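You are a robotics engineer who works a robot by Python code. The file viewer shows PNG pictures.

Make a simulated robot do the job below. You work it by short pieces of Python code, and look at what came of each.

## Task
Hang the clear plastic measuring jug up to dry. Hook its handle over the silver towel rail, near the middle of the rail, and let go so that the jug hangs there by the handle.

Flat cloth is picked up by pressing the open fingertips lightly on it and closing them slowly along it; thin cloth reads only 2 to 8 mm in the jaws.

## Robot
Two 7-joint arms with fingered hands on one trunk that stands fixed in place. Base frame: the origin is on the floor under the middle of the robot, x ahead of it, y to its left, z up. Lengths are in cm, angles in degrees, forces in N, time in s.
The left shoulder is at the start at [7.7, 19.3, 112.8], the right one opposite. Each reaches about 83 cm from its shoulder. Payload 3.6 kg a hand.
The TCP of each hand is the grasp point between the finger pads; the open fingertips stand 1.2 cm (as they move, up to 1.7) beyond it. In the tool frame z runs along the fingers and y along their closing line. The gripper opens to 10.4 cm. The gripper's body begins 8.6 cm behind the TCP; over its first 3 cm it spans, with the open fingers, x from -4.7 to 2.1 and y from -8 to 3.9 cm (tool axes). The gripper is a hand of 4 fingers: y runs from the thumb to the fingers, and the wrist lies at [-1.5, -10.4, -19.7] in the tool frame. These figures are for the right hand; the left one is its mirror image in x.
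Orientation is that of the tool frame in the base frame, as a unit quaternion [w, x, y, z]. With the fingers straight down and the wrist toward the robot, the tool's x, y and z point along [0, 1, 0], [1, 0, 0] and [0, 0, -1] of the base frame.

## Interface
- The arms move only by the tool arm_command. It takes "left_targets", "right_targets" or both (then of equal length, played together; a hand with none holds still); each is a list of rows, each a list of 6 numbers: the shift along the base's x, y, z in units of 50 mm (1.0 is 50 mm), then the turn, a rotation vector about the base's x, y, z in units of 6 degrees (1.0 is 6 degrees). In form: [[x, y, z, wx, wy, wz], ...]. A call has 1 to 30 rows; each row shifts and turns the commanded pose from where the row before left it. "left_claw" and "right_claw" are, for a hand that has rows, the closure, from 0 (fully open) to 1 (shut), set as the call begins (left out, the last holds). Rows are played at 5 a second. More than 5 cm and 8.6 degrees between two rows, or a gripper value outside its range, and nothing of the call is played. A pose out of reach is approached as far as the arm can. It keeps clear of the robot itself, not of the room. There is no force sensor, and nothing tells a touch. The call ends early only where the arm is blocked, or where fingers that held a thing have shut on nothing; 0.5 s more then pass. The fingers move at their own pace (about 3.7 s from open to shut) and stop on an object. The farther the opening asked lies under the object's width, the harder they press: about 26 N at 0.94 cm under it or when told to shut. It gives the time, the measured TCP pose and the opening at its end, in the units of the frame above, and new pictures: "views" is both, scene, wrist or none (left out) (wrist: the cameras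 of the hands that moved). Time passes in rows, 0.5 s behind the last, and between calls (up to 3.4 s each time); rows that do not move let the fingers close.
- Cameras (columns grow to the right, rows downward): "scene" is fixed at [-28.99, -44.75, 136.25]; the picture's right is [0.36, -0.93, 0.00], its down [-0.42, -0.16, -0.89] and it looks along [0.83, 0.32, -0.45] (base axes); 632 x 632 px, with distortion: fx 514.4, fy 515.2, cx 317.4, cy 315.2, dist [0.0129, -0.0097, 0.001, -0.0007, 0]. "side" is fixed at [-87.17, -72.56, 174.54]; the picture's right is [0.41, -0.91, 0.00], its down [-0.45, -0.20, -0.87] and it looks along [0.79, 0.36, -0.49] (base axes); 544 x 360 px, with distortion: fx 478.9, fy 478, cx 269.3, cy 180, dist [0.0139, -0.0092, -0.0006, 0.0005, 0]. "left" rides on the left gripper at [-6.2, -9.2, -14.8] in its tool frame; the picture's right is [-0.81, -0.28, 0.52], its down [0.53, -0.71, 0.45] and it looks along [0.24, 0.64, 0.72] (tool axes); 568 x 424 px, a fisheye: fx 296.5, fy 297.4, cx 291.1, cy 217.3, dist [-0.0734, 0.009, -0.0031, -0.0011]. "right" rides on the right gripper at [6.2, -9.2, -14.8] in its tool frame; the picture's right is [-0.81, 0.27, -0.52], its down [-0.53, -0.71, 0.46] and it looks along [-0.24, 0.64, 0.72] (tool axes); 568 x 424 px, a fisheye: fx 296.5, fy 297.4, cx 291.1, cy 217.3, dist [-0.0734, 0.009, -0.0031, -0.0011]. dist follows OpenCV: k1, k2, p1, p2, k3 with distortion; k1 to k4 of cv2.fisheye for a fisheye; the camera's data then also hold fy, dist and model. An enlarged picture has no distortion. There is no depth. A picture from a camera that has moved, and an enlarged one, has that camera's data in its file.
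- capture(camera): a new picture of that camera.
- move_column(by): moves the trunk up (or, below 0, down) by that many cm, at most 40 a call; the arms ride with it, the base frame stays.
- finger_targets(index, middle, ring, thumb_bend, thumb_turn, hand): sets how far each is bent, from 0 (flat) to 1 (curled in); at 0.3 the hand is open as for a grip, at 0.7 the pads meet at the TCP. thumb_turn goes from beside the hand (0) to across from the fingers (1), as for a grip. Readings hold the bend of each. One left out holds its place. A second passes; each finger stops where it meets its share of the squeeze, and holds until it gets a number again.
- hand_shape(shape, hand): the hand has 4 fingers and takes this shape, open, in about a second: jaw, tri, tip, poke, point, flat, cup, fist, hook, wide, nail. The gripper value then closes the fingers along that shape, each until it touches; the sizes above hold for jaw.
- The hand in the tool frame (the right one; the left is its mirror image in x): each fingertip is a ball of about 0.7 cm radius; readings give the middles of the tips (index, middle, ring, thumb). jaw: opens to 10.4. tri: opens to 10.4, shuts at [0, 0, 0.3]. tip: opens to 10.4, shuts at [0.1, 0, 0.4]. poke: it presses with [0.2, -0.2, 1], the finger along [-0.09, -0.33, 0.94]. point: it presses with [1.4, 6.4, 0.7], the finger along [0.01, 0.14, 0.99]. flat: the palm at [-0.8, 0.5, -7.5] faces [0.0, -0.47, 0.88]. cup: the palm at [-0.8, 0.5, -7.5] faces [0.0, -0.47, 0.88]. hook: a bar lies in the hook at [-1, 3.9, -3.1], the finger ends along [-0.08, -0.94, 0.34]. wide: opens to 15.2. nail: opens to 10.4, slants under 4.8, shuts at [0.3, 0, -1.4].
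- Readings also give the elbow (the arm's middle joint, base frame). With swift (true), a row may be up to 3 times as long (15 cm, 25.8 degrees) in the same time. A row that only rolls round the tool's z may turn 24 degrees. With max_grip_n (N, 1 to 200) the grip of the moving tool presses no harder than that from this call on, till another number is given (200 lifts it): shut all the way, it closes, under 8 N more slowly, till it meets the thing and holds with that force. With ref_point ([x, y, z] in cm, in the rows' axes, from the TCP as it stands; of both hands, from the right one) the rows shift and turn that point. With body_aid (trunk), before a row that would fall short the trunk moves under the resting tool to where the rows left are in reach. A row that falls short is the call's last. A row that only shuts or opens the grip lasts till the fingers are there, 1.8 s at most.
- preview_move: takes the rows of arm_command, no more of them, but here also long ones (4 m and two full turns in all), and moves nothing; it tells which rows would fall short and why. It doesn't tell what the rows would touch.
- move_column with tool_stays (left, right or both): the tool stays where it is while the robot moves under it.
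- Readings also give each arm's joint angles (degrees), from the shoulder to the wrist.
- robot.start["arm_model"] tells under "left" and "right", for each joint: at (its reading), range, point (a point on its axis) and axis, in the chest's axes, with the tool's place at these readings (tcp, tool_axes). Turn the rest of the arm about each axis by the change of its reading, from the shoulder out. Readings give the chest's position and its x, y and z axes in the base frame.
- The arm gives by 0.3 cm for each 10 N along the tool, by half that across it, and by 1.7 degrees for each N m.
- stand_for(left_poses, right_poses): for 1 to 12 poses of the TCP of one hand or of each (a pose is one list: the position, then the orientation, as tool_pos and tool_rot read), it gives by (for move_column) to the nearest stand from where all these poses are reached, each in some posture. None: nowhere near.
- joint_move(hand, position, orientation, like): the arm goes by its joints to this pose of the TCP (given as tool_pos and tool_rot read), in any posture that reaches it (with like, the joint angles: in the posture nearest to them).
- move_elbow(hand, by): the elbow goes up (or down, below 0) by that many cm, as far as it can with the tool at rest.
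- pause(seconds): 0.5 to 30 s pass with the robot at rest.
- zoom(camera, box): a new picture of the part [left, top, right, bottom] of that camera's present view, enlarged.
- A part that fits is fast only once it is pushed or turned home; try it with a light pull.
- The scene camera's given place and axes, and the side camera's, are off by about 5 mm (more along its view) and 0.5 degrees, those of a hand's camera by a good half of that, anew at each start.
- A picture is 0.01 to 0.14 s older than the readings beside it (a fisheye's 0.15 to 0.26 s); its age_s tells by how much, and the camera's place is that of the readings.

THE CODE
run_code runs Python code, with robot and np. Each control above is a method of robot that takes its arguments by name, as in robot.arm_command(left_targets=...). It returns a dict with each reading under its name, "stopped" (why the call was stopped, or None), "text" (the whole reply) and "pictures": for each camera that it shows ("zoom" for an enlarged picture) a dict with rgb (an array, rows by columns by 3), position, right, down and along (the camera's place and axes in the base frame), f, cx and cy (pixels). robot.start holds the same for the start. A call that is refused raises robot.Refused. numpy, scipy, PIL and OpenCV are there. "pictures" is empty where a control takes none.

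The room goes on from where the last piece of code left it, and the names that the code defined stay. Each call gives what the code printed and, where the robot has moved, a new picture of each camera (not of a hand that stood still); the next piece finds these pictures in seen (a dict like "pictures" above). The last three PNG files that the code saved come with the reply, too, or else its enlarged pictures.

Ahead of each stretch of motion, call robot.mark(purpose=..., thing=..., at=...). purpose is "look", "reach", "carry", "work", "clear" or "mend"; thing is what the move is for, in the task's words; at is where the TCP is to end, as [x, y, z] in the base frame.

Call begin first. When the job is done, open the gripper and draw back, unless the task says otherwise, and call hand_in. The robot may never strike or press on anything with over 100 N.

Request:
begin()

```text
The code runs in /workdir/runs/start0.
time: 0.0
left_tool_pos: [54.0, 8.26, 126.99]
left_tool_rot: [0.0, 0.706, 0.708, -0.001]
left_gripper_width: 10.38
left_shape: jaw
left_bend: [0.3, 0.3, 0.3, 0.3, 0.97]
left_fingertips: [[-0.56, 5.81, 0.31], [1.17, 5.86, 0.41], [2.9, 5.96, -0.09], [0.02, -5.95, 0.26]]
left_joint angles: [144.6, 21.1, -57.1, 78.4, 70.7, -114.0, 49.6]
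left_elbow: [34.2, 28.17, 126.52]
right_tool_pos: [39.35, -37.72, 122.2]
right_tool_rot: [0.0, 0.707, 0.708, -0.001]
right_gripper_width: 10.36
right_shape: jaw
right_bend: [0.3, 0.3, 0.3, 0.3, 0.97]
right_fingertips: [[0.58, 5.84, 0.27], [-1.09, 5.91, 0.43], [-2.78, 5.88, -0.01], [0.01, -5.95, 0.22]]
right_joint angles: [135.1, 75.2, -43.3, 105.4, -89.1, 115.2, -151.9]
right_elbow: [16.48, -48.95, 117.39]
trunk travel left (down, up): [-36.1, 17.5]
chest position: [5.99, -0.0, 113.89]
chest axes: [[0.8576, 0.0003, -0.5143], [-0.0004, 1.0, 0.0], [0.5143, 0.0002, 0.8576]]
at 0 s; pictures: scene, right, left, side
```

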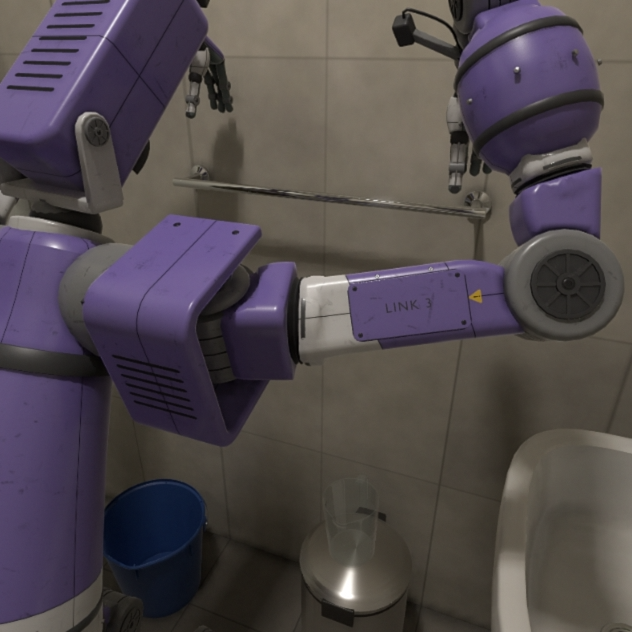

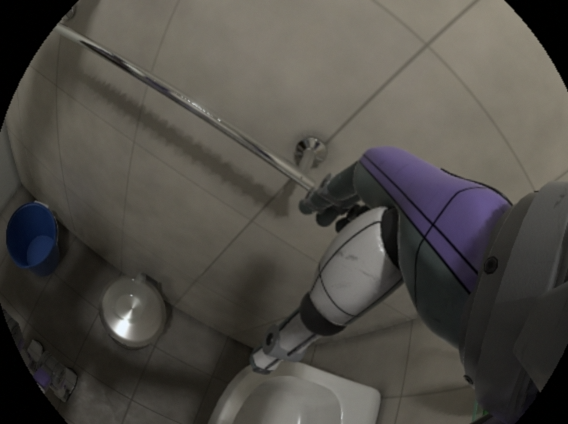

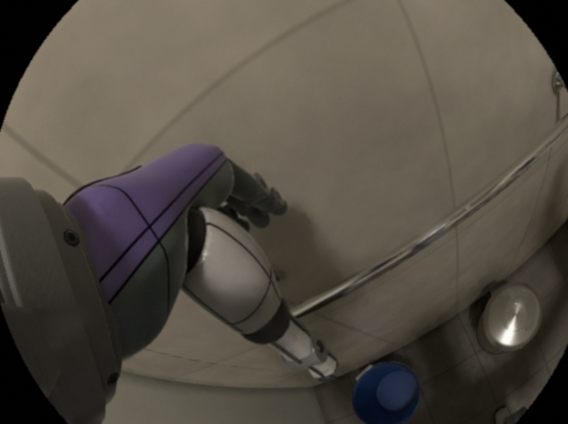

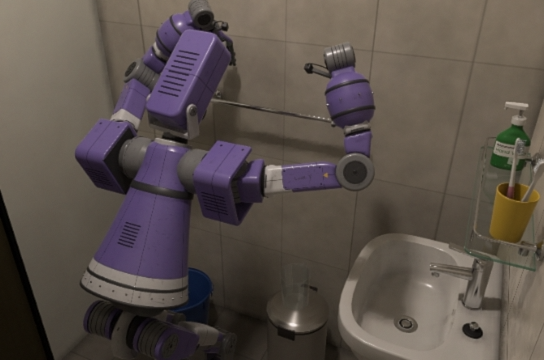

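```python
import pprint
from PIL import Image
print(robot.start.keys())
pprint.pprint(robot.start["arm_model"])
for k,v in robot.start['pictures'].items():
    print(k,{a:b for a,b in v.items() if a!='rgb'})
Z={}
def zm(name,cam,box):
    r=robot.zoom(camera=cam,box=box)
    p=r['pictures']['zoom']; Z[name]=p
    Image.fromarray(p['rgb']).save(name+'.png')
    print(name,p['rgb'].shape,{a:b for a,b in p.items() if a!='rgb'})
    return p
zm('z1','scene',[290,455,420,585])
zm('z2','side',[255,245,335,325])
zm('z3','right',[85,255,185,355])
```

```text
dict_keys(['stopped', 'text', 'time', 'left_tool_pos', 'left_tool_rot', 'left_gripper_width', 'left_shape', 'left_bend', 'left_fingertips', 'left_joint angles', 'left_elbow', 'right_tool_pos', 'right_tool_rot', 'right_gripper_width', 'right_shape', 'right_bend', 'right_fingertips', 'right_joint angles', 'right_elbow', 'trunk travel left (down, up)', 'chest position', 'chest axes', 'pictures', 'arm_model'])
{'left': {'at': [144.63, 21.14, -57.05, 78.41, 70.65, -114.04, 49.58],
          'axis': [[0.0, -1.0, 0.0],
                   [-0.8155, 0.0, 0.5788],
                   [-0.5399, -0.3607, -0.7606],
                   [0.7979, -0.5073, -0.3258],
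                   [0.1544, 0.6942, -0.703],
                   [-0.2855, -0.6498, -0.7044],
                   [-0.9267, -0.0002, 0.3758]],
          'point': [[2.0, 12.46, 0.0],
                    [2.0, 19.26, 0.0],
                    [7.05, 22.64, 7.12],
                    [18.06, 28.23, 25.37],
                    [18.34, 23.32, 33.69],
                    [15.31, 9.73, 47.46],
                    [20.41, 9.73, 45.39]],
          'range': [[-66.0, 170.0],
                    [-23.0, 147.0],
                    [-147.0, 147.0],
                    [2.0, 144.0],
                    [-164.0, 164.0],
                    [-115.0, 115.0],
                    [-172.0, 172.0]],
          'slides': [False, False, False, False, False, False, False],
          'tcp': [34.41, 8.23, 35.91],
          'tool_axes': [[-0.001, 1.0, -0.0017],
                        [0.8578, 0.0017, 0.5139],
                        [0.5139, -0.001, -0.8578]]},
 'right': {'at': [135.14, 75.2, -43.29, 105.43, -89.06, 115.16, -151.94],
           'axis': [[0.0, -1.0, 0.0],
                    [0.7088, 0.0, -0.7054],
                    [0.1802, -0.9668, 0.1811],
                    [-0.9824, -0.186, -0.0152],
                    [-0.0946, 0.4261, 0.8997],
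                    [-0.1769, 0.8822, -0.4364],
                    [0.9269, 0.0002, -0.3752]],
           'point': [[2.0, -12.46, 0.0],
                     [2.0, -19.26, 0.0],
                     [3.69, -28.31, 1.69],
                     [7.48, -48.92, 8.52],
                     [7.08, -47.57, 18.08],
                     [5.23, -39.22, 35.7],
                     [10.32, -39.22, 33.64]],
           'range': [[-66.0, 170.0],
                     [-23.0, 147.0],
                     [-147.0, 147.0],
                     [2.0, 144.0],
                     [-164.0, 164.0],
                     [-115.0, 115.0],
                     [-172.0, 172.0]],
           'slides': [False, False, False, False, False, False, False],
           'tcp': [24.33, -37.72, 24.16],
           'tool_axes': [[-0.0004, 1.0, -0.0004],
                         [0.8575, 0.0006, 0.5145],
                         [0.5145, -0.0001, -0.8575]]}}
scene {'position': array([-28.99, -44.75, 136.25]), 'right': array([ 0.3627, -0.9319,  0.    ]), 'down': array([-0.4182, -0.1628, -0.8937]), 'along': array([ 0.8328,  0.3242, -0.4488]), 'f': 514.4, 'cx': 317.4, 'cy': 315.2, 'fy': 515.2, 'dist': array([ 0.0129, -0.0097,  0.001 , -0.0007,  0.    ]), 'model': 'radial', 'age_s': 0.105}
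right {'position': array([ 30.05, -31.53, 136.85]), 'right': array([ 0.2757, -0.81  ,  0.5174]), 'down': array([-0.7122, -0.5337, -0.4561]), 'along': array([ 0.6457, -0.2427, -0.7241]), 'f': 296.5, 'cx': 291.1, 'cy': 217.3, 'fy': 297.4, 'dist': array([-0.0734,  0.009 , -0.0031, -0.0011]), 'model': 'fisheye', 'age_s': 0.179}
left {'position': array([ 44.83,   1.98, 141.85]), 'right': array([-0.2731, -0.8115, -0.5166]), 'down': array([-0.7144,  0.5307, -0.456 ]), 'along': array([ 0.6442,  0.2446, -0.7247]), 'f': 296.5, 'cx': 291.1, 'cy': 217.3, 'fy': 297.4, 'dist': array([-0.0734,  0.009 , -0.0031, -0.0011]), 'model': 'fisheye', 'age_s': 0.159}
side {'position': array([-87.17, -72.56, 174.54]), 'right': array([ 0.4133, -0.9106,  0.    ]), 'down': array([-0.4468, -0.2028, -0.8714]), 'along': array([ 0.7934,  0.3601, -0.4907]), 'f': 478.9, 'cx': 269.3, 'cy': 180.0, 'fy': 478.0, 'dist': array([ 0.0139, -0.0092, -0.0006,  0.0005,  0.    ]), 'model': 'radial', 'age_s': 0.088}
z1 (632, 632, 3) {'position': array([-28.99, -44.75, 136.25]), 'right': array([ 0.3627, -0.9319,  0.    ]), 'down': array([-0.4182, -0.1628, -0.8937]), 'along': array([ 0.8328,  0.3242, -0.4488]), 'f': 2504.5, 'cx': 133.0, 'cy': -676.3, 'age_s': 0.105}
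z2 (358, 544, 3) {'position': array([-87.17, -72.56, 174.54]), 'right': array([ 0.4133, -0.9106,  0.    ]), 'down': array([-0.4468, -0.2028, -0.8714]), 'along': array([ 0.7934,  0.3601, -0.4907]), 'f': 2142.3, 'cx': 157.1, 'cy': -291.1, 'age_s': 0.088}
z3 (568, 568, 3) {'position': array([ 30.05, -31.53, 136.85]), 'right': array([ 0.2757, -0.81  ,  0.5174]), 'down': array([-0.7122, -0.5337, -0.4561]), 'along': array([ 0.6457, -0.2427, -0.7241]), 'f': 899.4, 'cx': 910.1, 'cy': -80.0, 'age_s': 0.179}
at 0 s; pictures: z1.png, z2.png, z3.png
```

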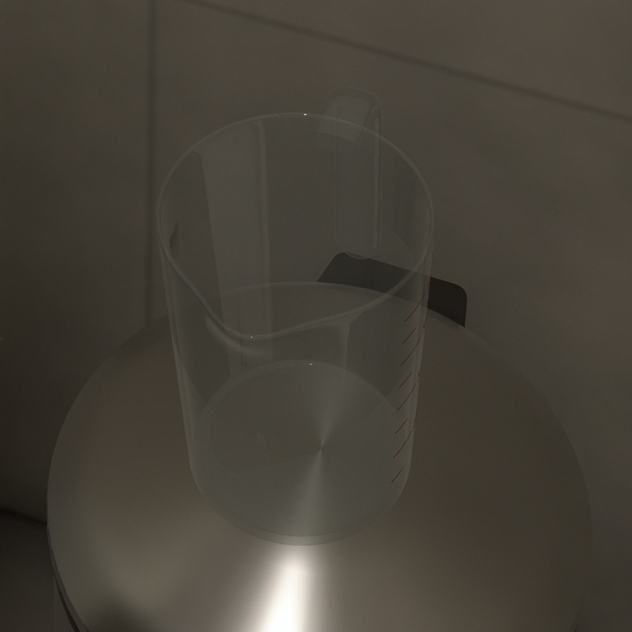

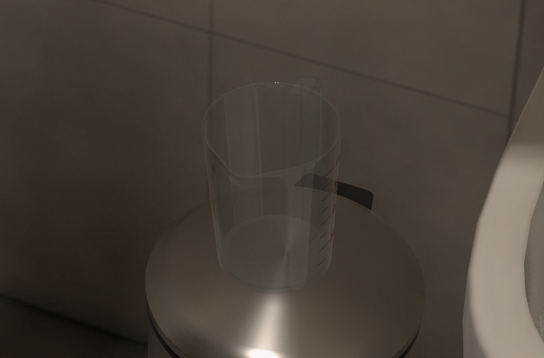

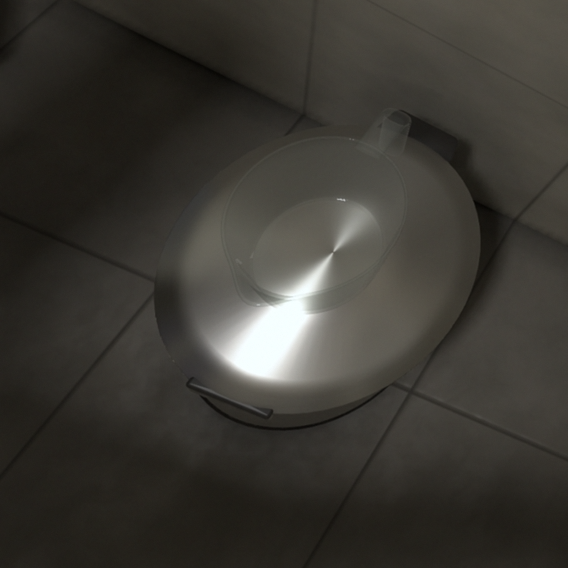

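```python
import cv2
def enh(name,lo=None,hi=None,scale=1.5):
    a=Z[name]['rgb'].astype(float)
    lo=np.percentile(a,1) if lo is None else lo; hi=np.percentile(a,93) if hi is None else hi
    b=np.clip((a-lo)/(hi-lo),0,1)*255
    b=cv2.resize(b.astype(np.uint8),None,fx=scale,fy=scale,interpolation=cv2.INTER_CUBIC)
    Image.fromarray(b).save(name+'e.png')
zm('z4','left',[465,275,550,360])
zm('z5','scene',[310,465,400,575])
zm('z6','right',[100,268,165,333])
enh('z4');enh('z5');enh('z6')
```

```text
z4 (568, 568, 3) {'position': array([ 44.83,   1.98, 141.85]), 'right': array([-0.2731, -0.8115, -0.5166]), 'down': array([-0.7144,  0.5307, -0.456 ]), 'along': array([ 0.6442,  0.2446, -0.7247]), 'f': 594.5, 'cx': -416.8, 'cy': -55.7, 'age_s': 0.159}
z5 (632, 632, 3) {'position': array([-28.99, -44.75, 136.25]), 'right': array([ 0.3627, -0.9319,  0.    ]), 'down': array([-0.4182, -0.1628, -0.8937]), 'along': array([ 0.8328,  0.3242, -0.4488]), 'f': 2981.9, 'cx': 98.1, 'cy': -865.6, 'age_s': 0.105}
z6 (568, 568, 3) {'position': array([ 30.05, -31.53, 136.85]), 'right': array([ 0.2757, -0.81  ,  0.5174]), 'down': array([-0.7122, -0.5337, -0.4561]), 'along': array([ 0.6457, -0.2427, -0.7241]), 'f': 1449.3, 'cx': 1243.8, 'cy': -227.1, 'age_s': 0.179}
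at 0 s; pictures: z4e.png, z5e.png, z6e.png
```

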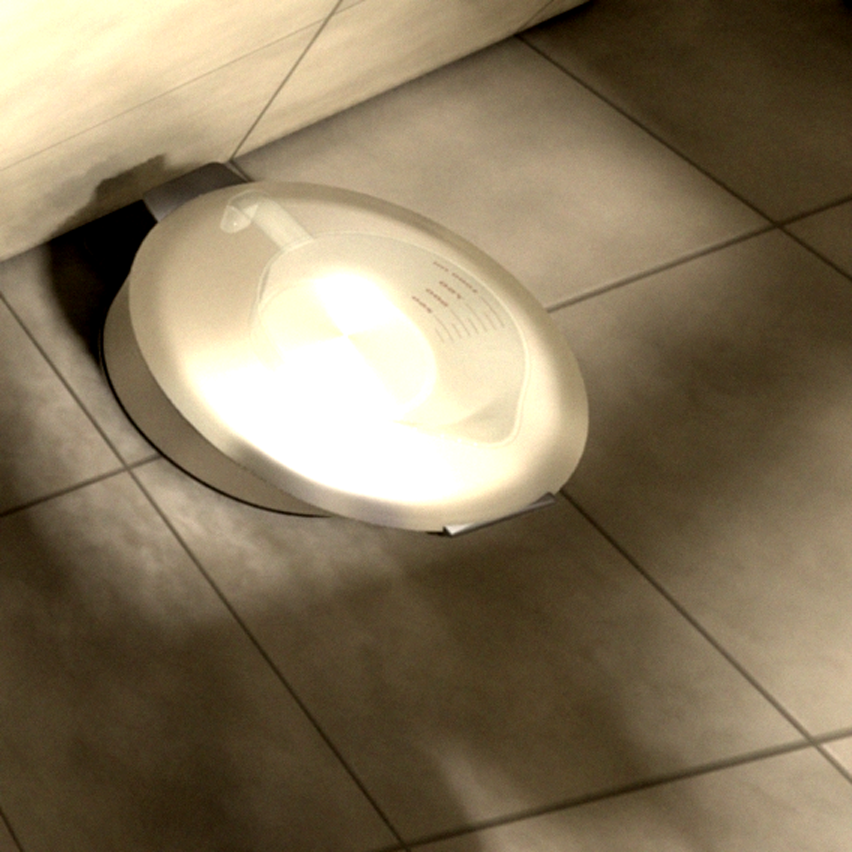

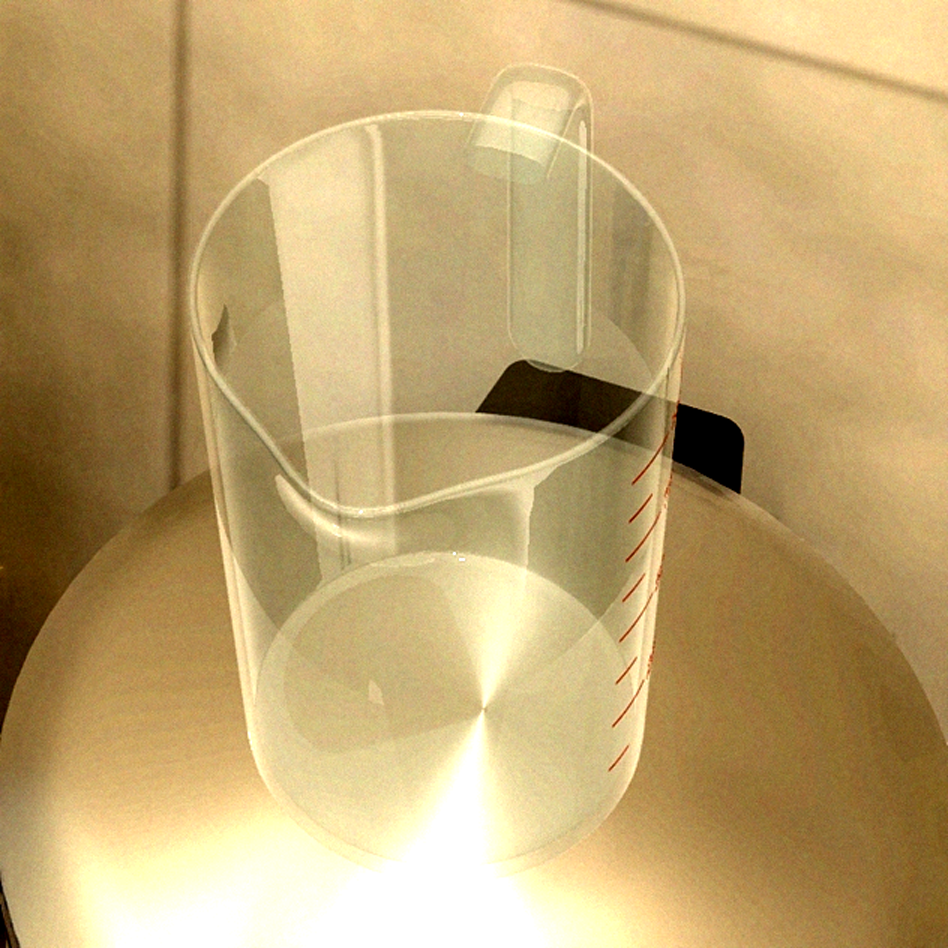

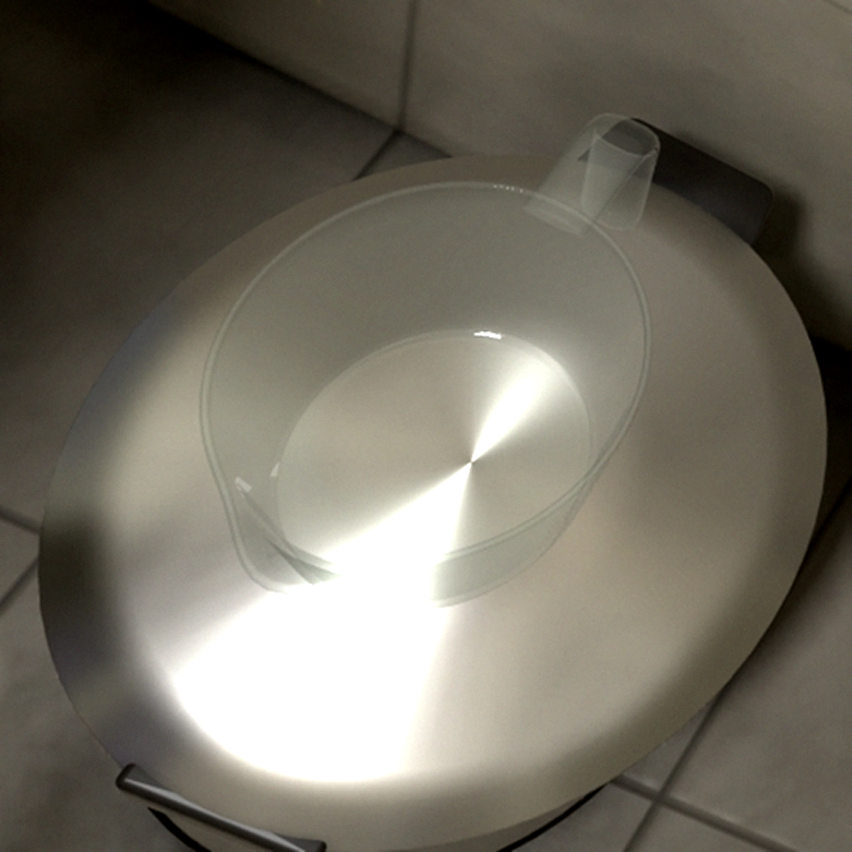

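```python
def ray(p,u,v):
    if 'dist' in p:
        K=np.array([[p['f'],0,p['cx']],[0,p['fy'],p['cy']],[0,0,1]])
        pt=np.array([[[u,v]]],float)
        if p['model']=='fisheye': x,y=cv2.fisheye.undistortPoints(pt,K,np.array(p['dist'])).ravel()
        else: x,y=cv2.undistortPoints(pt,K,np.array(p['dist'])).ravel()
    else:
        x=(u-p['cx'])/p['f']; y=(v-p['cy'])/p['f']
    d=x*np.array(p['right'])+y*np.array(p['down'])+np.array(p['along'])
    return np.array(p['position'],float),d/np.linalg.norm(d)
def proj(p,P):
    P=np.atleast_2d(np.array(P,float))-p['position']
    c=np.stack([P@p['right'],P@p['down'],P@p['along']],1)
    if 'dist' in p:
        K=np.array([[p['f'],0,p['cx']],[0,p['fy'],p['cy']],[0,0,1]])
        if p['model']=='fisheye':
            r=np.hypot(c[:,0],c[:,1]); th=np.arctan2(r,c[:,2]); k=p['dist']
            td=th*(1+k[0]*th**2+k[1]*th**4+k[2]*th**6+k[3]*th**8)
            return np.stack([p['f']*td*c[:,0]/r+p['cx'],p['fy']*td*c[:,1]/r+p['cy']],1)
        return cv2.projectPoints(c,np.zeros(3),np.zeros(3),K,np.array(p['dist']))[0].reshape(-1,2)
    return np.stack([p['f']*c[:,0]/c[:,2]+p['cx'],p['f']*c[:,1]/c[:,2]+p['cy']],1)
def tri(rs):
    A=np.zeros((3,3));b=np.zeros(3)
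    for o,d in rs:
        M=np.eye(3)-np.outer(d,d);A+=M;b+=M@o
    P=np.linalg.solve(A,b)
    return P.round(2),[round(float(np.linalg.norm(np.cross(P-o,d))),2) for o,d in rs]
def R(n,u,v,s=1.5): return ray(Z[n],(u+.5)/s-.5,(v+.5)/s-.5)
print('lid centre',tri([R('z5',484,708),R('z6',471,461),R('z4',343,335),R('z2',286,254,1)]))
print('spout',tri([R('z5',350,515),R('z6',258,583),R('z4',507,440),R('z2',237,178,1)]))
print('handle tip',tri([R('z5',551,365),R('z6',610,222),R('z4',232,226)]))
print('handle top',tri([R('z5',548,80),R('z6',625,128),R('z4',245,200),R('z2',310,82,1)]))
zm('r1','scene',[160,140,260,240])
zm('r2','scene',[420,160,520,260])
zm('r3','right',[260,110,360,210])
```

```text
lid centre (array([ 46.07, -24.64,  40.42]), [0.66, 0.61, 0.56, 0.43])
spout (array([ 38.62, -23.11,  54.73]), [0.54, 0.32, 0.22, 0.6])
handle tip (array([ 54.65, -23.66,  43.76]), [0.34, 0.75, 0.71])
handle top (array([ 55.04, -23.07,  52.61]), [0.75, 0.63, 0.59, 0.52])
r1 (632, 632, 3) {'position': array([-28.99, -44.75, 136.25]), 'right': array([ 0.3627, -0.9319,  0.    ]), 'down': array([-0.4182, -0.1628, -0.8937]), 'along': array([ 0.8328,  0.3242, -0.4488]), 'f': 3256.4, 'cx': 994.7, 'cy': 1106.8, 'age_s': 0.105}
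r2 (632, 632, 3) {'position': array([-28.99, -44.75, 136.25]), 'right': array([ 0.3627, -0.9319,  0.    ]), 'down': array([-0.4182, -0.1628, -0.8937]), 'along': array([ 0.8328,  0.3242, -0.4488]), 'f': 3253.8, 'cx': -648.8, 'cy': 980.3, 'age_s': 0.105}
r3 (568, 568, 3) {'position': array([ 30.05, -31.53, 136.85]), 'right': array([ 0.2757, -0.81  ,  0.5174]), 'down': array([-0.7122, -0.5337, -0.4561]), 'along': array([ 0.6457, -0.2427, -0.7241]), 'f': 1550.8, 'cx': 174.9, 'cy': 606.1, 'age_s': 0.179}
at 0 s; pictures: r1.png, r2.png, r3.png
```

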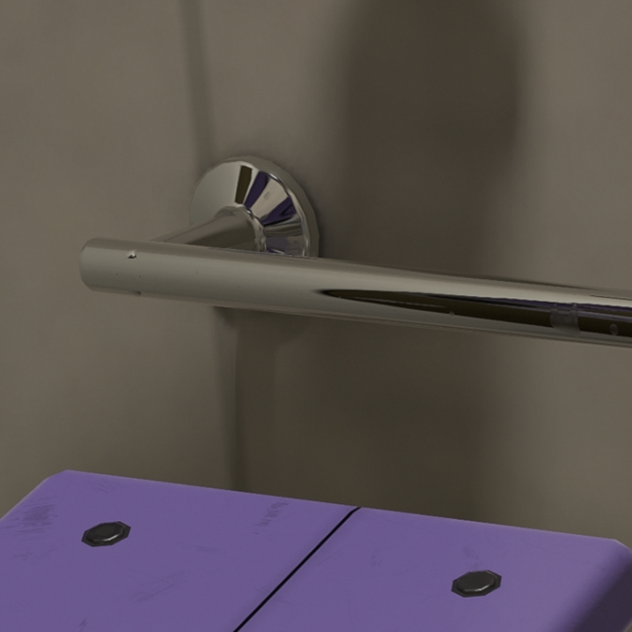

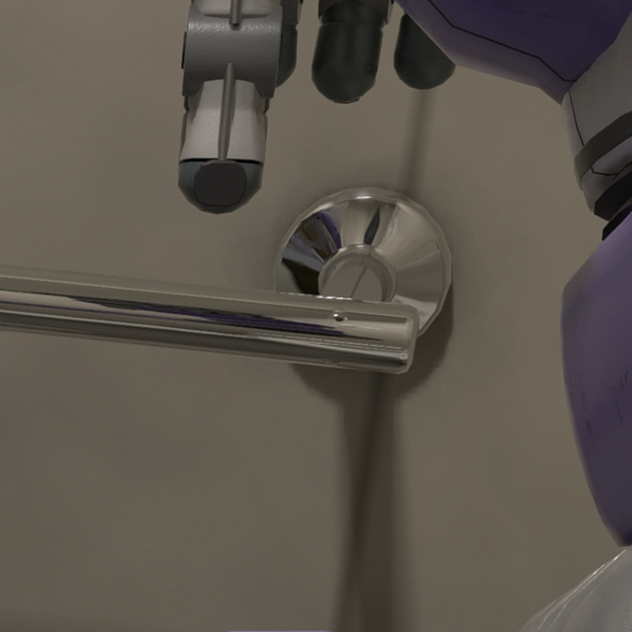

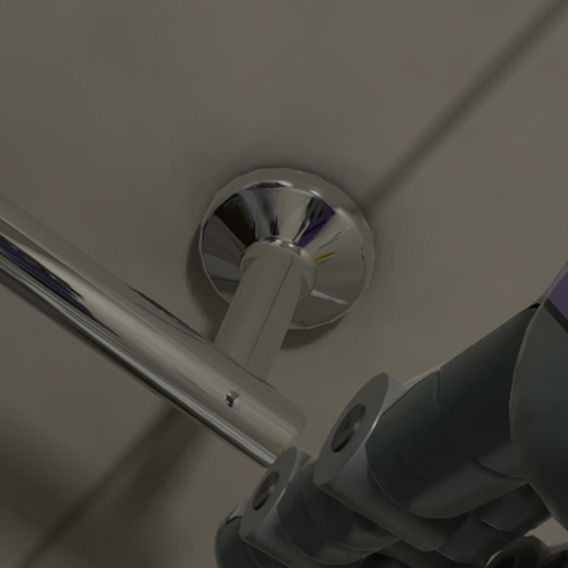

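```python
zm('r4','left',[508,55,568,145])
zm('r5','right',[40,0,120,70])
zm('r6','left',[250,250,350,340])
```

```text
r4 (568, 568, 3) {'position': array([ 44.83,   1.98, 141.85]), 'right': array([-0.2731, -0.8115, -0.5166]), 'down': array([-0.7144,  0.5307, -0.456 ]), 'along': array([ 0.6442,  0.2446, -0.7247]), 'f': 313.0, 'cx': -103.4, 'cy': 671.0, 'age_s': 0.159}
r5 (568, 568, 3) {'position': array([ 30.05, -31.53, 136.85]), 'right': array([ 0.2757, -0.81  ,  0.5174]), 'down': array([-0.7122, -0.5337, -0.4561]), 'along': array([ 0.6457, -0.2427, -0.7241]), 'f': 383.7, 'cx': 822.7, 'cy': 822.7, 'age_s': 0.179}
r6 (568, 568, 3) {'position': array([ 44.83,   1.98, 141.85]), 'right': array([-0.2731, -0.8115, -0.5166]), 'down': array([-0.7144,  0.5307, -0.456 ]), 'along': array([ 0.6442,  0.2446, -0.7247]), 'f': 1542.8, 'cx': 231.9, 'cy': -150.2, 'age_s': 0.159}
at 0 s; pictures: r4.png, r5.png, r6.png
```

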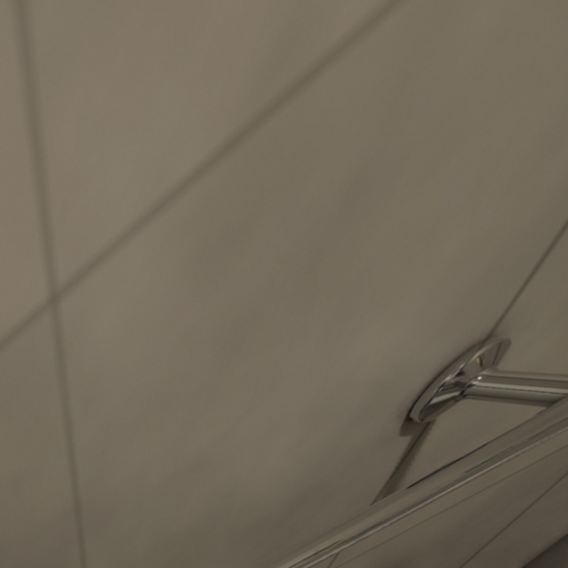

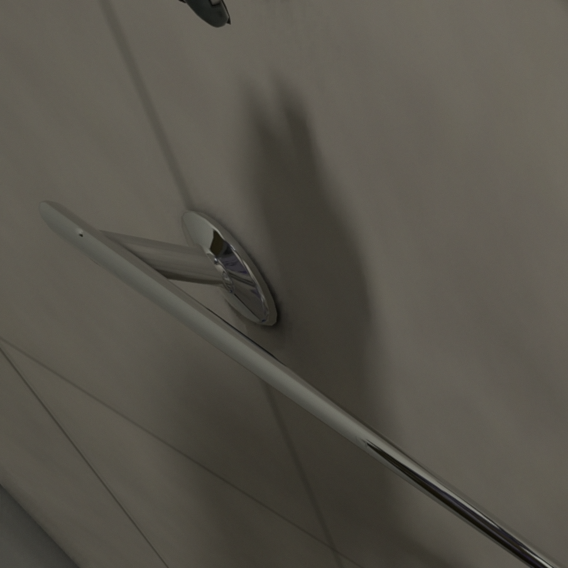

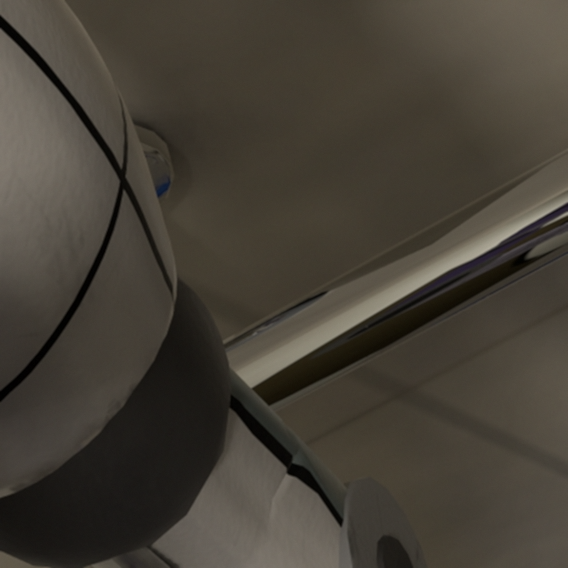

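```python
zm('r7','side',[200,60,350,160])
zm('r8','scene',[160,50,520,410])
zm('r9','side',[150,200,390,360])
```

```text
r7 (358, 544, 3) {'position': array([-87.17, -72.56, 174.54]), 'right': array([ 0.4133, -0.9106,  0.    ]), 'down': array([-0.4468, -0.2028, -0.8714]), 'along': array([ 0.7934,  0.3601, -0.4907]), 'f': 1714.6, 'cx': 251.5, 'cy': 429.9, 'age_s': 0.088}
r8 (632, 632, 3) {'position': array([-28.99, -44.75, 136.25]), 'right': array([ 0.3627, -0.9319,  0.    ]), 'down': array([-0.4182, -0.1628, -0.8937]), 'along': array([ 0.8328,  0.3242, -0.4488]), 'f': 904.0, 'cx': 276.1, 'cy': 465.2, 'age_s': 0.105}
r9 (358, 544, 3) {'position': array([-87.17, -72.56, 174.54]), 'right': array([ 0.4133, -0.9106,  0.    ]), 'down': array([-0.4468, -0.2028, -0.8714]), 'along': array([ 0.7934,  0.3601, -0.4907]), 'f': 1072.2, 'cx': 270.5, 'cy': -45.1, 'age_s': 0.088}
at 0 s; pictures: r7.png, r8.png, r9.png
```

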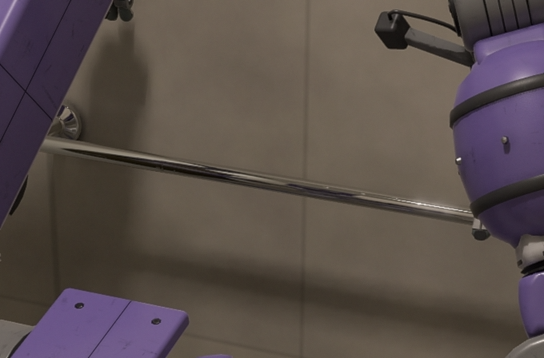

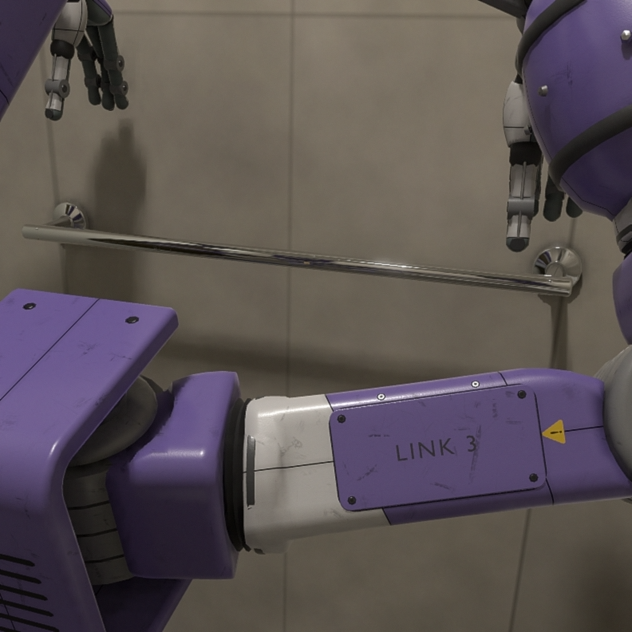

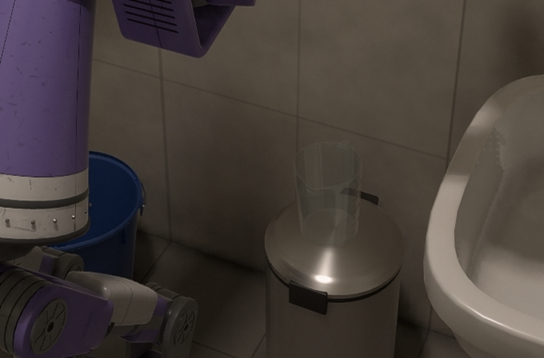

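```python
S0=robot.start['pictures']
def R1(n,u,v): return ray(Z[n],u,v)
print('left screw',tri([R1('r1',132,255),R1('r5',81,233)]))
print('right screw',tri([R1('r2',339,317),R1('r3',232,399)]))
print('right flange',tri([R1('r2',363,268),R1('r3',286,247),R1('r4',459,380)]))
print('left flange',tri([R1('r1',254,226),R1('r5',230,267),R1('r7',62,122)]))
print('left end',tri([R1('r1',88,264),R1('r5',48,210)]))
print('right end',tri([R1('r2',412,340),R1('r3',285,437)]))
# floor/wall corner
print('floor corner',tri([R('z6',398,130),R('z4',231,160)]))
print('wall cross',tri([R1('r8',293,15),R1('r4',54,299)]))
# basin
for n,(u,v) in {'scene':(492,600),'side':(340,310)}.items():
    o,d=ray(S0[n],u,v)
    for z in (75,80,85): print(n,z,o+d*(z-o[2])/d[2])
for (u,v) in [(212,420),(225,390),(250,368),(290,362),(378,392)]:
    o,d=ray(S0['right'],u,v)
    print([ (o+d*(z-o[2])/d[2]).round(1) for z in (75,80,85)])
for (u,v) in [(492,600),(500,500),(520,447),(560,430),(630,438)]:
    o,d=ray(S0['scene'],u,v)
    print([ (o+d*(z-o[2])/d[2]).round(1) for z in (75,80,85)])
for (u,v) in [(345,350),(339,310),(350,270),(365,243),(390,234),(450,245)]:
    o,d=ray(S0['side'],u,v)
    print([ (o+d*(z-o[2])/d[2]).round(1) for z in (75,80,85)])
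```

```text
left screw (array([ 57.64,  17.8 , 113.83]), [0.49, 0.49])
right screw (array([ 56.55, -38.59, 114.09]), [0.05, 0.05])
right flange (array([ 64.1 , -38.5 , 113.15]), [0.37, 0.29, 0.36])
left flange (array([ 64.91,  18.42, 113.23]), [0.48, 0.52, 0.29])
left end (array([ 57.97,  19.83, 113.44]), [0.36, 0.36])
right end (array([ 57.27, -40.39, 113.47]), [0.02, 0.02])
floor corner (array([ 52.81, -20.17,  61.87]), [3.23, 3.23])
wall cross (array([ 64.92,  -9.87, 135.61]), [0.32, 0.32])
scene 75 [ 18.2646163  -49.99742761  75.        ]
scene 80 [ 14.4070966  -49.56906618  80.        ]
scene 85 [ 10.5495769  -49.14070474  85.        ]
side 75 [ 13.11306235 -49.19723761  75.        ]
side 80 [  8.07573753 -50.37077399  80.        ]
side 85 [  3.03841272 -51.54431038  85.        ]
[array([ 26.1, -52.1,  75. ]), array([ 26.4, -50.4,  80. ]), array([ 26.7, -48.8,  85. ])]
[array([ 34.1, -52.4,  75. ]), array([ 33.7, -50.7,  80. ]), array([ 33.4, -49. ,  85. ])]
[array([ 41.3, -56. ,  75. ]), array([ 40.4, -54. ,  80. ]), array([ 39.5, -52. ,  85. ])]
[array([ 46.6, -65.1,  75. ]), array([ 45.2, -62.4,  80. ]), array([ 43.9, -59.7,  85. ])]
[array([ 46.6, -97.1,  75. ]), array([ 45.2, -91.8,  80. ]), array([ 43.9, -86.5,  85. ])]
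[array([ 18.3, -50. ,  75. ]), array([ 14.4, -49.6,  80. ]), array([ 10.5, -49.1,  85. ])]
[array([ 35.7, -49.9,  75. ]), array([ 30.4, -49.4,  80. ]), array([ 25.2, -49. ,  85. ])]
[array([ 49.6, -52.3,  75. ]), array([ 43.2, -51.7,  80. ]), array([ 36.8, -51.1,  85. ])]
[array([ 57.2, -59. ,  75. ]), array([ 50.2, -57.8,  80. ]), array([ 43.1, -56.7,  85. ])]
[array([ 59.4, -70.6,  75. ]), array([ 52.2, -68.5,  80. ]), array([ 45. , -66.4,  85. ])]
[array([ -0.1, -54.6,  75. ]), array([ -4.5, -55.5,  80. ]), array([ -8.9, -56.4,  85. ])]
[array([ 13. , -48.9,  75. ]), array([  8. , -50.1,  80. ]), array([  2.9, -51.3,  85. ])]
[array([ 31.3, -46.9,  75. ]), array([ 25.3, -48.2,  80. ]), array([ 19.4, -49.5,  85. ])]
[array([ 47.2, -47.6,  75. ]), array([ 40.4, -48.9,  80. ]), array([ 33.7, -50.1,  85. ])]
[array([ 56. , -54.3,  75. ]), array([ 48.8, -55.2,  80. ]), array([ 41.6, -56.1,  85. ])]
[array([ 58. , -74.2,  75. ]), array([ 50.7, -74.1,  80. ]), array([ 43.4, -74.1,  85. ])]
at 0 s; pictures: none, as the robot has not moved
```

```python
from scipy.spatial.transform import Rotation as Rot
from scipy.optimize import least_squares
np.set_printoptions(suppress=True,precision=2,linewidth=160)
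rim={'z5':[(194,290),(210,230),(260,172),(330,130),(430,113),(520,123),(600,163),(660,225),(683,300),(668,365),(620,425),(205,355)],
     'z6':[(205,410),(222,330),(270,262),(350,208),(450,185),(530,195),(610,240),(648,320),(636,400),(590,475),(520,527)],
     'z4':[(265,275),(300,245),(360,232),(430,247),(490,290),(523,340),(526,385)]}
bot={'z5':[(253,730),(275,640),(340,578),(440,552),(540,575),(615,640),(640,750),(600,825),(300,830)],
     'z6':[(276,490),(300,425),(370,357),(470,332),(550,355),(592,430)]}
def onz(r,z): o,d=r; return o+d*(z-o[2])/d[2]
def circ(P):
    A=np.c_[2*P[:,:2],np.ones(len(P))]; s=np.linalg.lstsq(A,(P[:,:2]**2).sum(1),rcond=None)[0]
    r=np.sqrt(s[2]+s[0]**2+s[1]**2); return s[:2],round(r,2),np.abs(np.linalg.norm(P[:,:2]-s[:2],axis=1)-r).max().round(2)
for z in (53.5,54.5,55.5):
    for n in rim: print('rim',z,n,circ(np.array([onz(R(n,*uv),z) for uv in rim[n]])))
for z in (39.5,40.5):
    for n in bot: print('bot',z,n,circ(np.array([onz(R(n,*uv),z) for uv in bot[n]])))
AM=robot.start['arm_model']
CP=np.array(robot.start['chest position']);CA=np.array(robot.start['chest axes']).T
def fk(q,hand='right',cp=None,ca=None):
    cp=CP if cp is None else cp; ca=CA if ca is None else ca
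    m=AM[hand]; Rm=np.eye(3); t=np.zeros(3); pts=[]
    for i in range(7):
        a=np.array(m['axis'][i]);a=a/np.linalg.norm(a);p=np.array(m['point'][i])
        pts.append(Rm@p+t)
        Ri=Rot.from_rotvec(a*np.radians(q[i]-m['at'][i])).as_matrix()
        t=Rm@(p-Ri@p)+t; Rm=Rm@Ri
    tcp=Rm@np.array(m['tcp'])+t; T=Rm@np.array(m['tool_axes']).T
    return ca@tcp+cp, ca@T, np.array(pts)@ca.T+cp
def ik(P,T,q0,hand='right',w=0.02,cp=None):
    rg=np.array(AM[hand]['range']); q0=np.clip(q0,rg[:,0]+.01,rg[:,1]-.01)
    def f(q):
        p,t,_=fk(q,hand,cp)
        return np.r_[p-P,np.degrees(Rot.from_matrix(t@T.T).as_rotvec())*.5,w*(q-q0)]
    s=least_squares(f,q0,bounds=(rg[:,0],rg[:,1]))
    return s.x,np.linalg.norm(s.fun[:6])
q0=np.array(robot.start['right_joint angles']);print(fk(q0))
print(fk(np.array(robot.start['left_joint angles']),'left'))
zm('h1','scene',[165,20,265,120]); zm('h2','scene',[385,0,605,220]); zm('h3','side',[100,0,300,150])
```

```text
rim 53.5 z5 (array([ 47.5 , -22.52]), np.float64(5.86), np.float64(0.17))
rim 53.5 z6 (array([ 46.09, -23.52]), np.float64(5.82), np.float64(0.07))
rim 53.5 z4 (array([ 45.25, -23.27]), np.float64(5.81), np.float64(0.16))
rim 54.5 z5 (array([ 46.58, -22.79]), np.float64(5.79), np.float64(0.17))
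rim 54.5 z6 (array([ 45.9 , -23.62]), np.float64(5.75), np.float64(0.07))
rim 54.5 z4 (array([ 45.25, -22.98]), np.float64(5.75), np.float64(0.16))
rim 55.5 z5 (array([ 45.65, -23.06]), np.float64(5.72), np.float64(0.16))
rim 55.5 z6 (array([ 45.71, -23.71]), np.float64(5.68), np.float64(0.07))
rim 55.5 z4 (array([ 45.24, -22.7 ]), np.float64(5.68), np.float64(0.16))
bot 39.5 z5 (array([ 47.1, -23.3]), np.float64(4.97), np.float64(0.16))
bot 39.5 z6 (array([ 45.9 , -24.41]), np.float64(4.81), np.float64(0.06))
bot 40.5 z5 (array([ 46.31, -23.52]), np.float64(4.91), np.float64(0.15))
bot 40.5 z6 (array([ 45.74, -24.49]), np.float64(4.76), np.float64(0.06))
(array([ 39.3 , -37.73, 122.07]), array([[ 0.,  1., -0.],
       [ 1., -0.,  0.],
       [ 0., -0., -1.]]), array([[  7.71, -12.46, 112.86],
       [  7.71, -19.26, 112.86],
       [ 10.04, -28.31, 113.44],
       [ 16.81, -48.92, 117.34],
       [ 21.39, -47.57, 125.74],
       [ 28.88, -39.22, 141.8 ],
       [ 32.18, -39.23, 137.41]]))
(array([ 53.97,   8.2 , 126.94]), array([[-0.,  1., -0.],
       [ 1.,  0., -0.],
       [-0., -0., -1.]]), array([[  7.7 ,  12.46, 112.86],
       [  7.7 ,  19.26, 112.86],
       [ 15.69,  22.64, 116.37],
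       [ 34.53,  28.22, 126.35],
       [ 39.06,  23.3 , 133.33],
       [ 43.55,   9.7 , 146.68],
       [ 46.86,   9.7 , 142.28]]))
h1 (632, 632, 3) {'position': array([-28.99, -44.75, 136.25]), 'right': array([ 0.36, -0.93,  0.  ]), 'down': array([-0.42, -0.16, -0.89]), 'along': array([ 0.83,  0.32, -0.45]), 'f': 3256.4, 'cx': 962.3, 'cy': 1863.5, 'age_s': 0.105}
h2 (632, 632, 3) {'position': array([-28.99, -44.75, 136.25]), 'right': array([ 0.36, -0.93,  0.  ]), 'down': array([-0.42, -0.16, -0.89]), 'along': array([ 0.83,  0.32, -0.45]), 'f': 1480.7, 'cx': -194.7, 'cy': 905.1, 'age_s': 0.105}
h3 (358, 544, 3) {'position': array([-87.17, -72.56, 174.54]), 'right': array([ 0.41, -0.91,  0.  ]), 'down': array([-0.45, -0.2 , -0.87]), 'along': array([ 0.79,  0.36, -0.49]), 'f': 1144.6, 'cx': 437.3, 'cy': 429.9, 'age_s': 0.088}
at 0 s; pictures: h1.png, h2.png, h3.png
```

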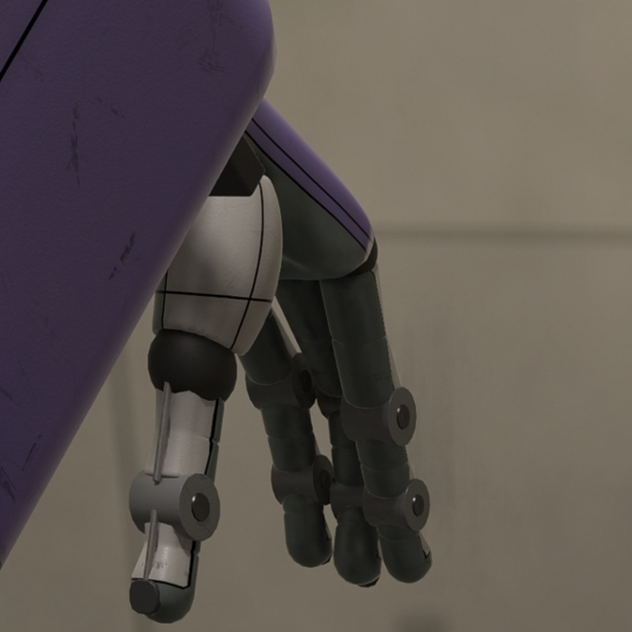

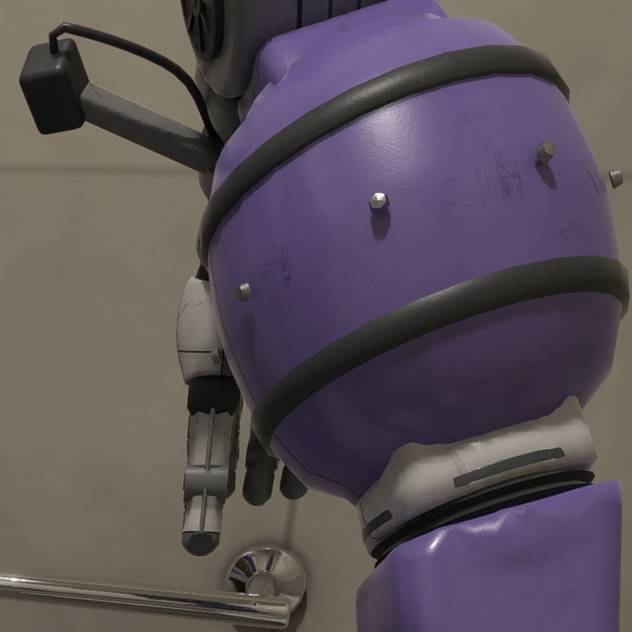

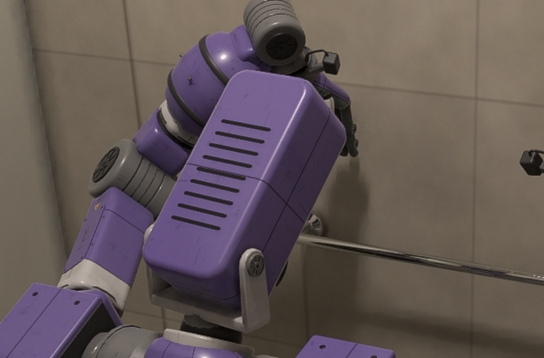

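```python
from scipy.spatial.transform import Slerp
T0=np.array([[0,1,0],[1,0,0],[0,0,-1.]]).T
def Rz(a): return Rot.from_euler('z',a,degrees=True).as_matrix()
def Ry(a): return Rot.from_euler('y',a,degrees=True).as_matrix()
def Rx(a): return Rot.from_euler('x',a,degrees=True).as_matrix()
def quat(T): x,y,z,w=Rot.from_matrix(T).as_quat(); return [w,x,y,z]
def mat(q): return Rot.from_quat([q[1],q[2],q[3],q[0]]).as_matrix()
JC=np.array([45.6,-23.2,55.2]); RAIL=np.array([57.3,-10.3,113.3])
def sim(wps,q,hand='right',cp=None,show=True):
    P,T,_=fk(q,hand,cp)
    for name,P1,T1 in wps:
        n=max(2,int(np.linalg.norm(P1-P)/4),int(np.degrees(Rot.from_matrix(T1@T.T).magnitude())/7))
        sl=Slerp([0,1],Rot.from_matrix([T,T1])); worst=0; ey=0
        for s in np.linspace(0,1,n+1)[1:]:
            q,e=ik(P+(P1-P)*s,sl(s).as_matrix(),q,hand,cp=cp); worst=max(worst,e)
        pts=fk(q,hand,cp)[2]
        print('  ',name,'err %.1f'%worst,q.round(0),'elbow',pts[3].round(0),'wrist',pts[5].round(0))
        P,T=P1,T1
    return q
def cand(phi,beta,inside=True):
    Tg=Rz(phi)@T0@Ry(beta)
    y=Tg[:,1]; g=(-1 if inside else 1)*y*5.5+np.array([0,0,-2.7])
    crook=np.array([7.2,0,-3.3])
    Jh=RAIL-crook
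    Rt=Ry(-35)
    print(phi,beta,inside,'z tool',Tg[:,2])
    return [('pre',JC+g+[0,0,9],Tg),('grasp',JC+g,Tg),('up',Jh+g+[-6,0,11],Tg),('over',Jh+g+[0,0,11],Tg),('hook',Jh+g,Tg),('tilt',RAIL+Rt@(g-crook),Rt@Tg),('out',RAIL+Rt@(g-crook+[0,0,9]),Rt@Tg)]
for c in [(90,0),(90,-15),(60,0),(-60,0),(-90,15,False),(-90,0,False)]:
    sim(cand(*c),q0)
```

```text
90 0 True z tool [ 0.  0. -1.]
   pre err 6.7 [ -66.  147.   14.   63. -151.  -46. -148.] elbow [ 34. -36. 107.] wrist [ 47. -39.  81.]
   grasp err 7.5 [ -66.  147.   13.   72. -141.  -34. -159.] elbow [ 34. -36. 107.] wrist [ 43. -37.  80.]
   up err 7.2 [  21.  147.   14.   89. -164.  -80.  -84.] elbow [ 15. -36. 139.] wrist [ 44. -32. 141.]
   over err 8.7 [  12.  147.   18.   79. -164.  -80.  -86.] elbow [ 19. -35. 137.] wrist [ 48. -33. 139.]
   hook err 7.8 [   8.  147.   12.   92. -164.  -66.  -97.] elbow [ 21. -36. 136.] wrist [ 49. -32. 130.]
   tilt err 6.0 [  19.  147.    9.  117. -164.  -26. -121.] elbow [ 16. -36. 138.] wrist [ 41. -27. 126.]
   out err 2.0 [  35.  147.    5.  120. -164.  -35. -115.] elbow [  9. -36. 139.] wrist [ 36. -28. 133.]
90 -15 True z tool [ 0.26 -0.   -0.97]
   pre err 4.1 [ -65.  136.   22.   76. -144.  -31. -172.] elbow [ 31. -40. 108.] wrist [ 42. -39.  81.]
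   grasp err 7.4 [ -66.  147.   13.   73. -133.  -31. -172.] elbow [ 34. -36. 107.] wrist [ 43. -37.  80.]
   up err 6.3 [  30.  147.   10.   99. -164.  -66.  -95.] elbow [ 11. -36. 139.] wrist [ 39. -31. 140.]
   over err 7.3 [  20.  147.   14.   89. -164.  -67.  -97.] elbow [ 15. -36. 138.] wrist [ 44. -32. 140.]
   hook err 6.1 [  16.  147.   10.  102. -164.  -52. -107.] elbow [ 17. -36. 138.] wrist [ 45. -30. 130.]
   tilt err 3.3 [  22.  138.   11.  127. -164.   -8. -134.] elbow [ 14. -40. 135.] wrist [ 37. -26. 124.]
   out err 0.0 [  41.  145.    4.  130. -161.  -20. -126.] elbow [  6. -37. 139.] wrist [ 32. -26. 131.]
60 0 True z tool [ 0.  0. -1.]
   pre err 2.1 [ -61.  140.   12.   85. -111.  -27. -168.] elbow [ 32. -39. 109.] wrist [ 39. -38.  81.]
   grasp err 5.8 [ -66.  147.    8.   80. -100.  -30. -172.] elbow [ 34. -36. 107.] wrist [ 39. -37.  78.]
   up err 8.2 [  36.  147.    6.  106. -164.  -59.  -64.] elbow [  8. -36. 139.] wrist [ 37. -31. 139.]
   over err 8.8 [  26.  147.   10.   97. -164.  -59.  -67.] elbow [ 13. -36. 139.] wrist [ 41. -32. 139.]
   hook err 7.5 [  22.  147.    6.  110. -164.  -43.  -76.] elbow [ 15. -36. 138.] wrist [ 42. -30. 130.]
   tilt err 4.3 [  23.  137.   11.  134. -164.    5. -102.] elbow [ 14. -40. 135.] wrist [ 34. -25. 122.]
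   out err 0.0 [  45.  147.    3.  137. -159.   -9.  -94.] elbow [  4. -36. 139.] wrist [ 29. -25. 129.]
-60 0 True z tool [ 0.  0. -1.]
   pre err 0.1 [  72.   35.  -88.   99. -163.   97.  -46.] elbow [ 26. -35.  92.] wrist [ 36. -10.  81.]
   grasp err 0.0 [  70.   26.  -96.   77. -164.   82.  -42.] elbow [ 26. -31.  90.] wrist [ 36. -10.  72.]
   up err 5.8 [170.  19. -95.  95. -71. 115. -53.] elbow [ 28. -27. 136.] wrist [ 36.   1. 141.]
   over err 4.6 [ 170.   13. -101.   80.  -76.  115.  -65.] elbow [ 29. -23. 136.] wrist [ 42.   2. 143.]
   hook err 0.0 [ 165.   14. -105.   95.  -75.  110.  -51.] elbow [ 30. -24. 134.] wrist [ 41.   3. 134.]
   tilt err 0.0 [ 165.   12. -113.  123. -101.  104.   -9.] elbow [ 31. -23. 133.] wrist [ 32.   3. 121.]
   out err 0.0 [ 170.   16. -100.  125.  -90.  114.  -14.] elbow [ 28. -25. 136.] wrist [ 27.   3. 128.]
-90 15 False z tool [ 0.26  0.   -0.97]
   pre err 0.0 [  72.   43.  -86.   94. -160.   92.  -20.] elbow [ 24. -39.  94.] wrist [ 39. -18.  80.]
   grasp err 0.0 [  67.   33.  -88.   71. -163.   78.  -18.] elbow [ 24. -34.  90.] wrist [ 39. -18.  71.]
   up err 8.0 [ 170.   31. -102.  101.  -77.  115.  -29.] elbow [ 27. -33. 134.] wrist [ 40.  -7. 139.]
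   over err 6.5 [ 170.   23. -108.   84.  -81.  115.  -41.] elbow [ 28. -29. 135.] wrist [ 45.  -7. 141.]
   hook err 1.2 [ 167.   26. -113.  100.  -79.  112.  -26.] elbow [ 29. -30. 133.] wrist [ 44.  -5. 133.]
   tilt err 0.0 [ 165.   28. -118.  128. -105.  105.   15.] elbow [ 29. -32. 132.] wrist [ 35.  -5. 121.]
   out err 0.6 [ 170.   33. -105.  131.  -95.  115.   10.] elbow [ 26. -34. 133.] wrist [ 30.  -6. 128.]
-90 0 False z tool [ 0.  0. -1.]
   pre err 0.0 [  75.   39.  -83.   85. -147.   96.  -35.] elbow [ 26. -37.  94.] wrist [ 44. -18.  81.]
   grasp err 0.0 [  70.   28.  -85.   62. -151.   82.  -37.] elbow [ 26. -32.  91.] wrist [ 44. -18.  72.]
   up err 9.7 [ 170.   26. -110.   90.  -69.  115.  -40.] elbow [ 28. -30. 134.] wrist [ 45.  -7. 139.]
   over err 8.2 [ 170.   13. -122.   65.  -71.  115.  -59.] elbow [ 29. -24. 135.] wrist [ 52.  -6. 141.]
   hook err 2.7 [ 169.   18. -122.   86.  -68.  113.  -42.] elbow [ 29. -27. 134.] wrist [ 49.  -5. 134.]
   tilt err 0.0 [ 170.   26. -121.  118.  -91.  100.   -1.] elbow [ 28. -31. 134.] wrist [ 39.  -5. 125.]
   out err 0.6 [ 170.   32. -104.  120.  -86.  115.   -5.] elbow [ 27. -34. 133.] wrist [ 34.  -6. 132.]
at 0 s; pictures: none, as the robot has not moved
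```

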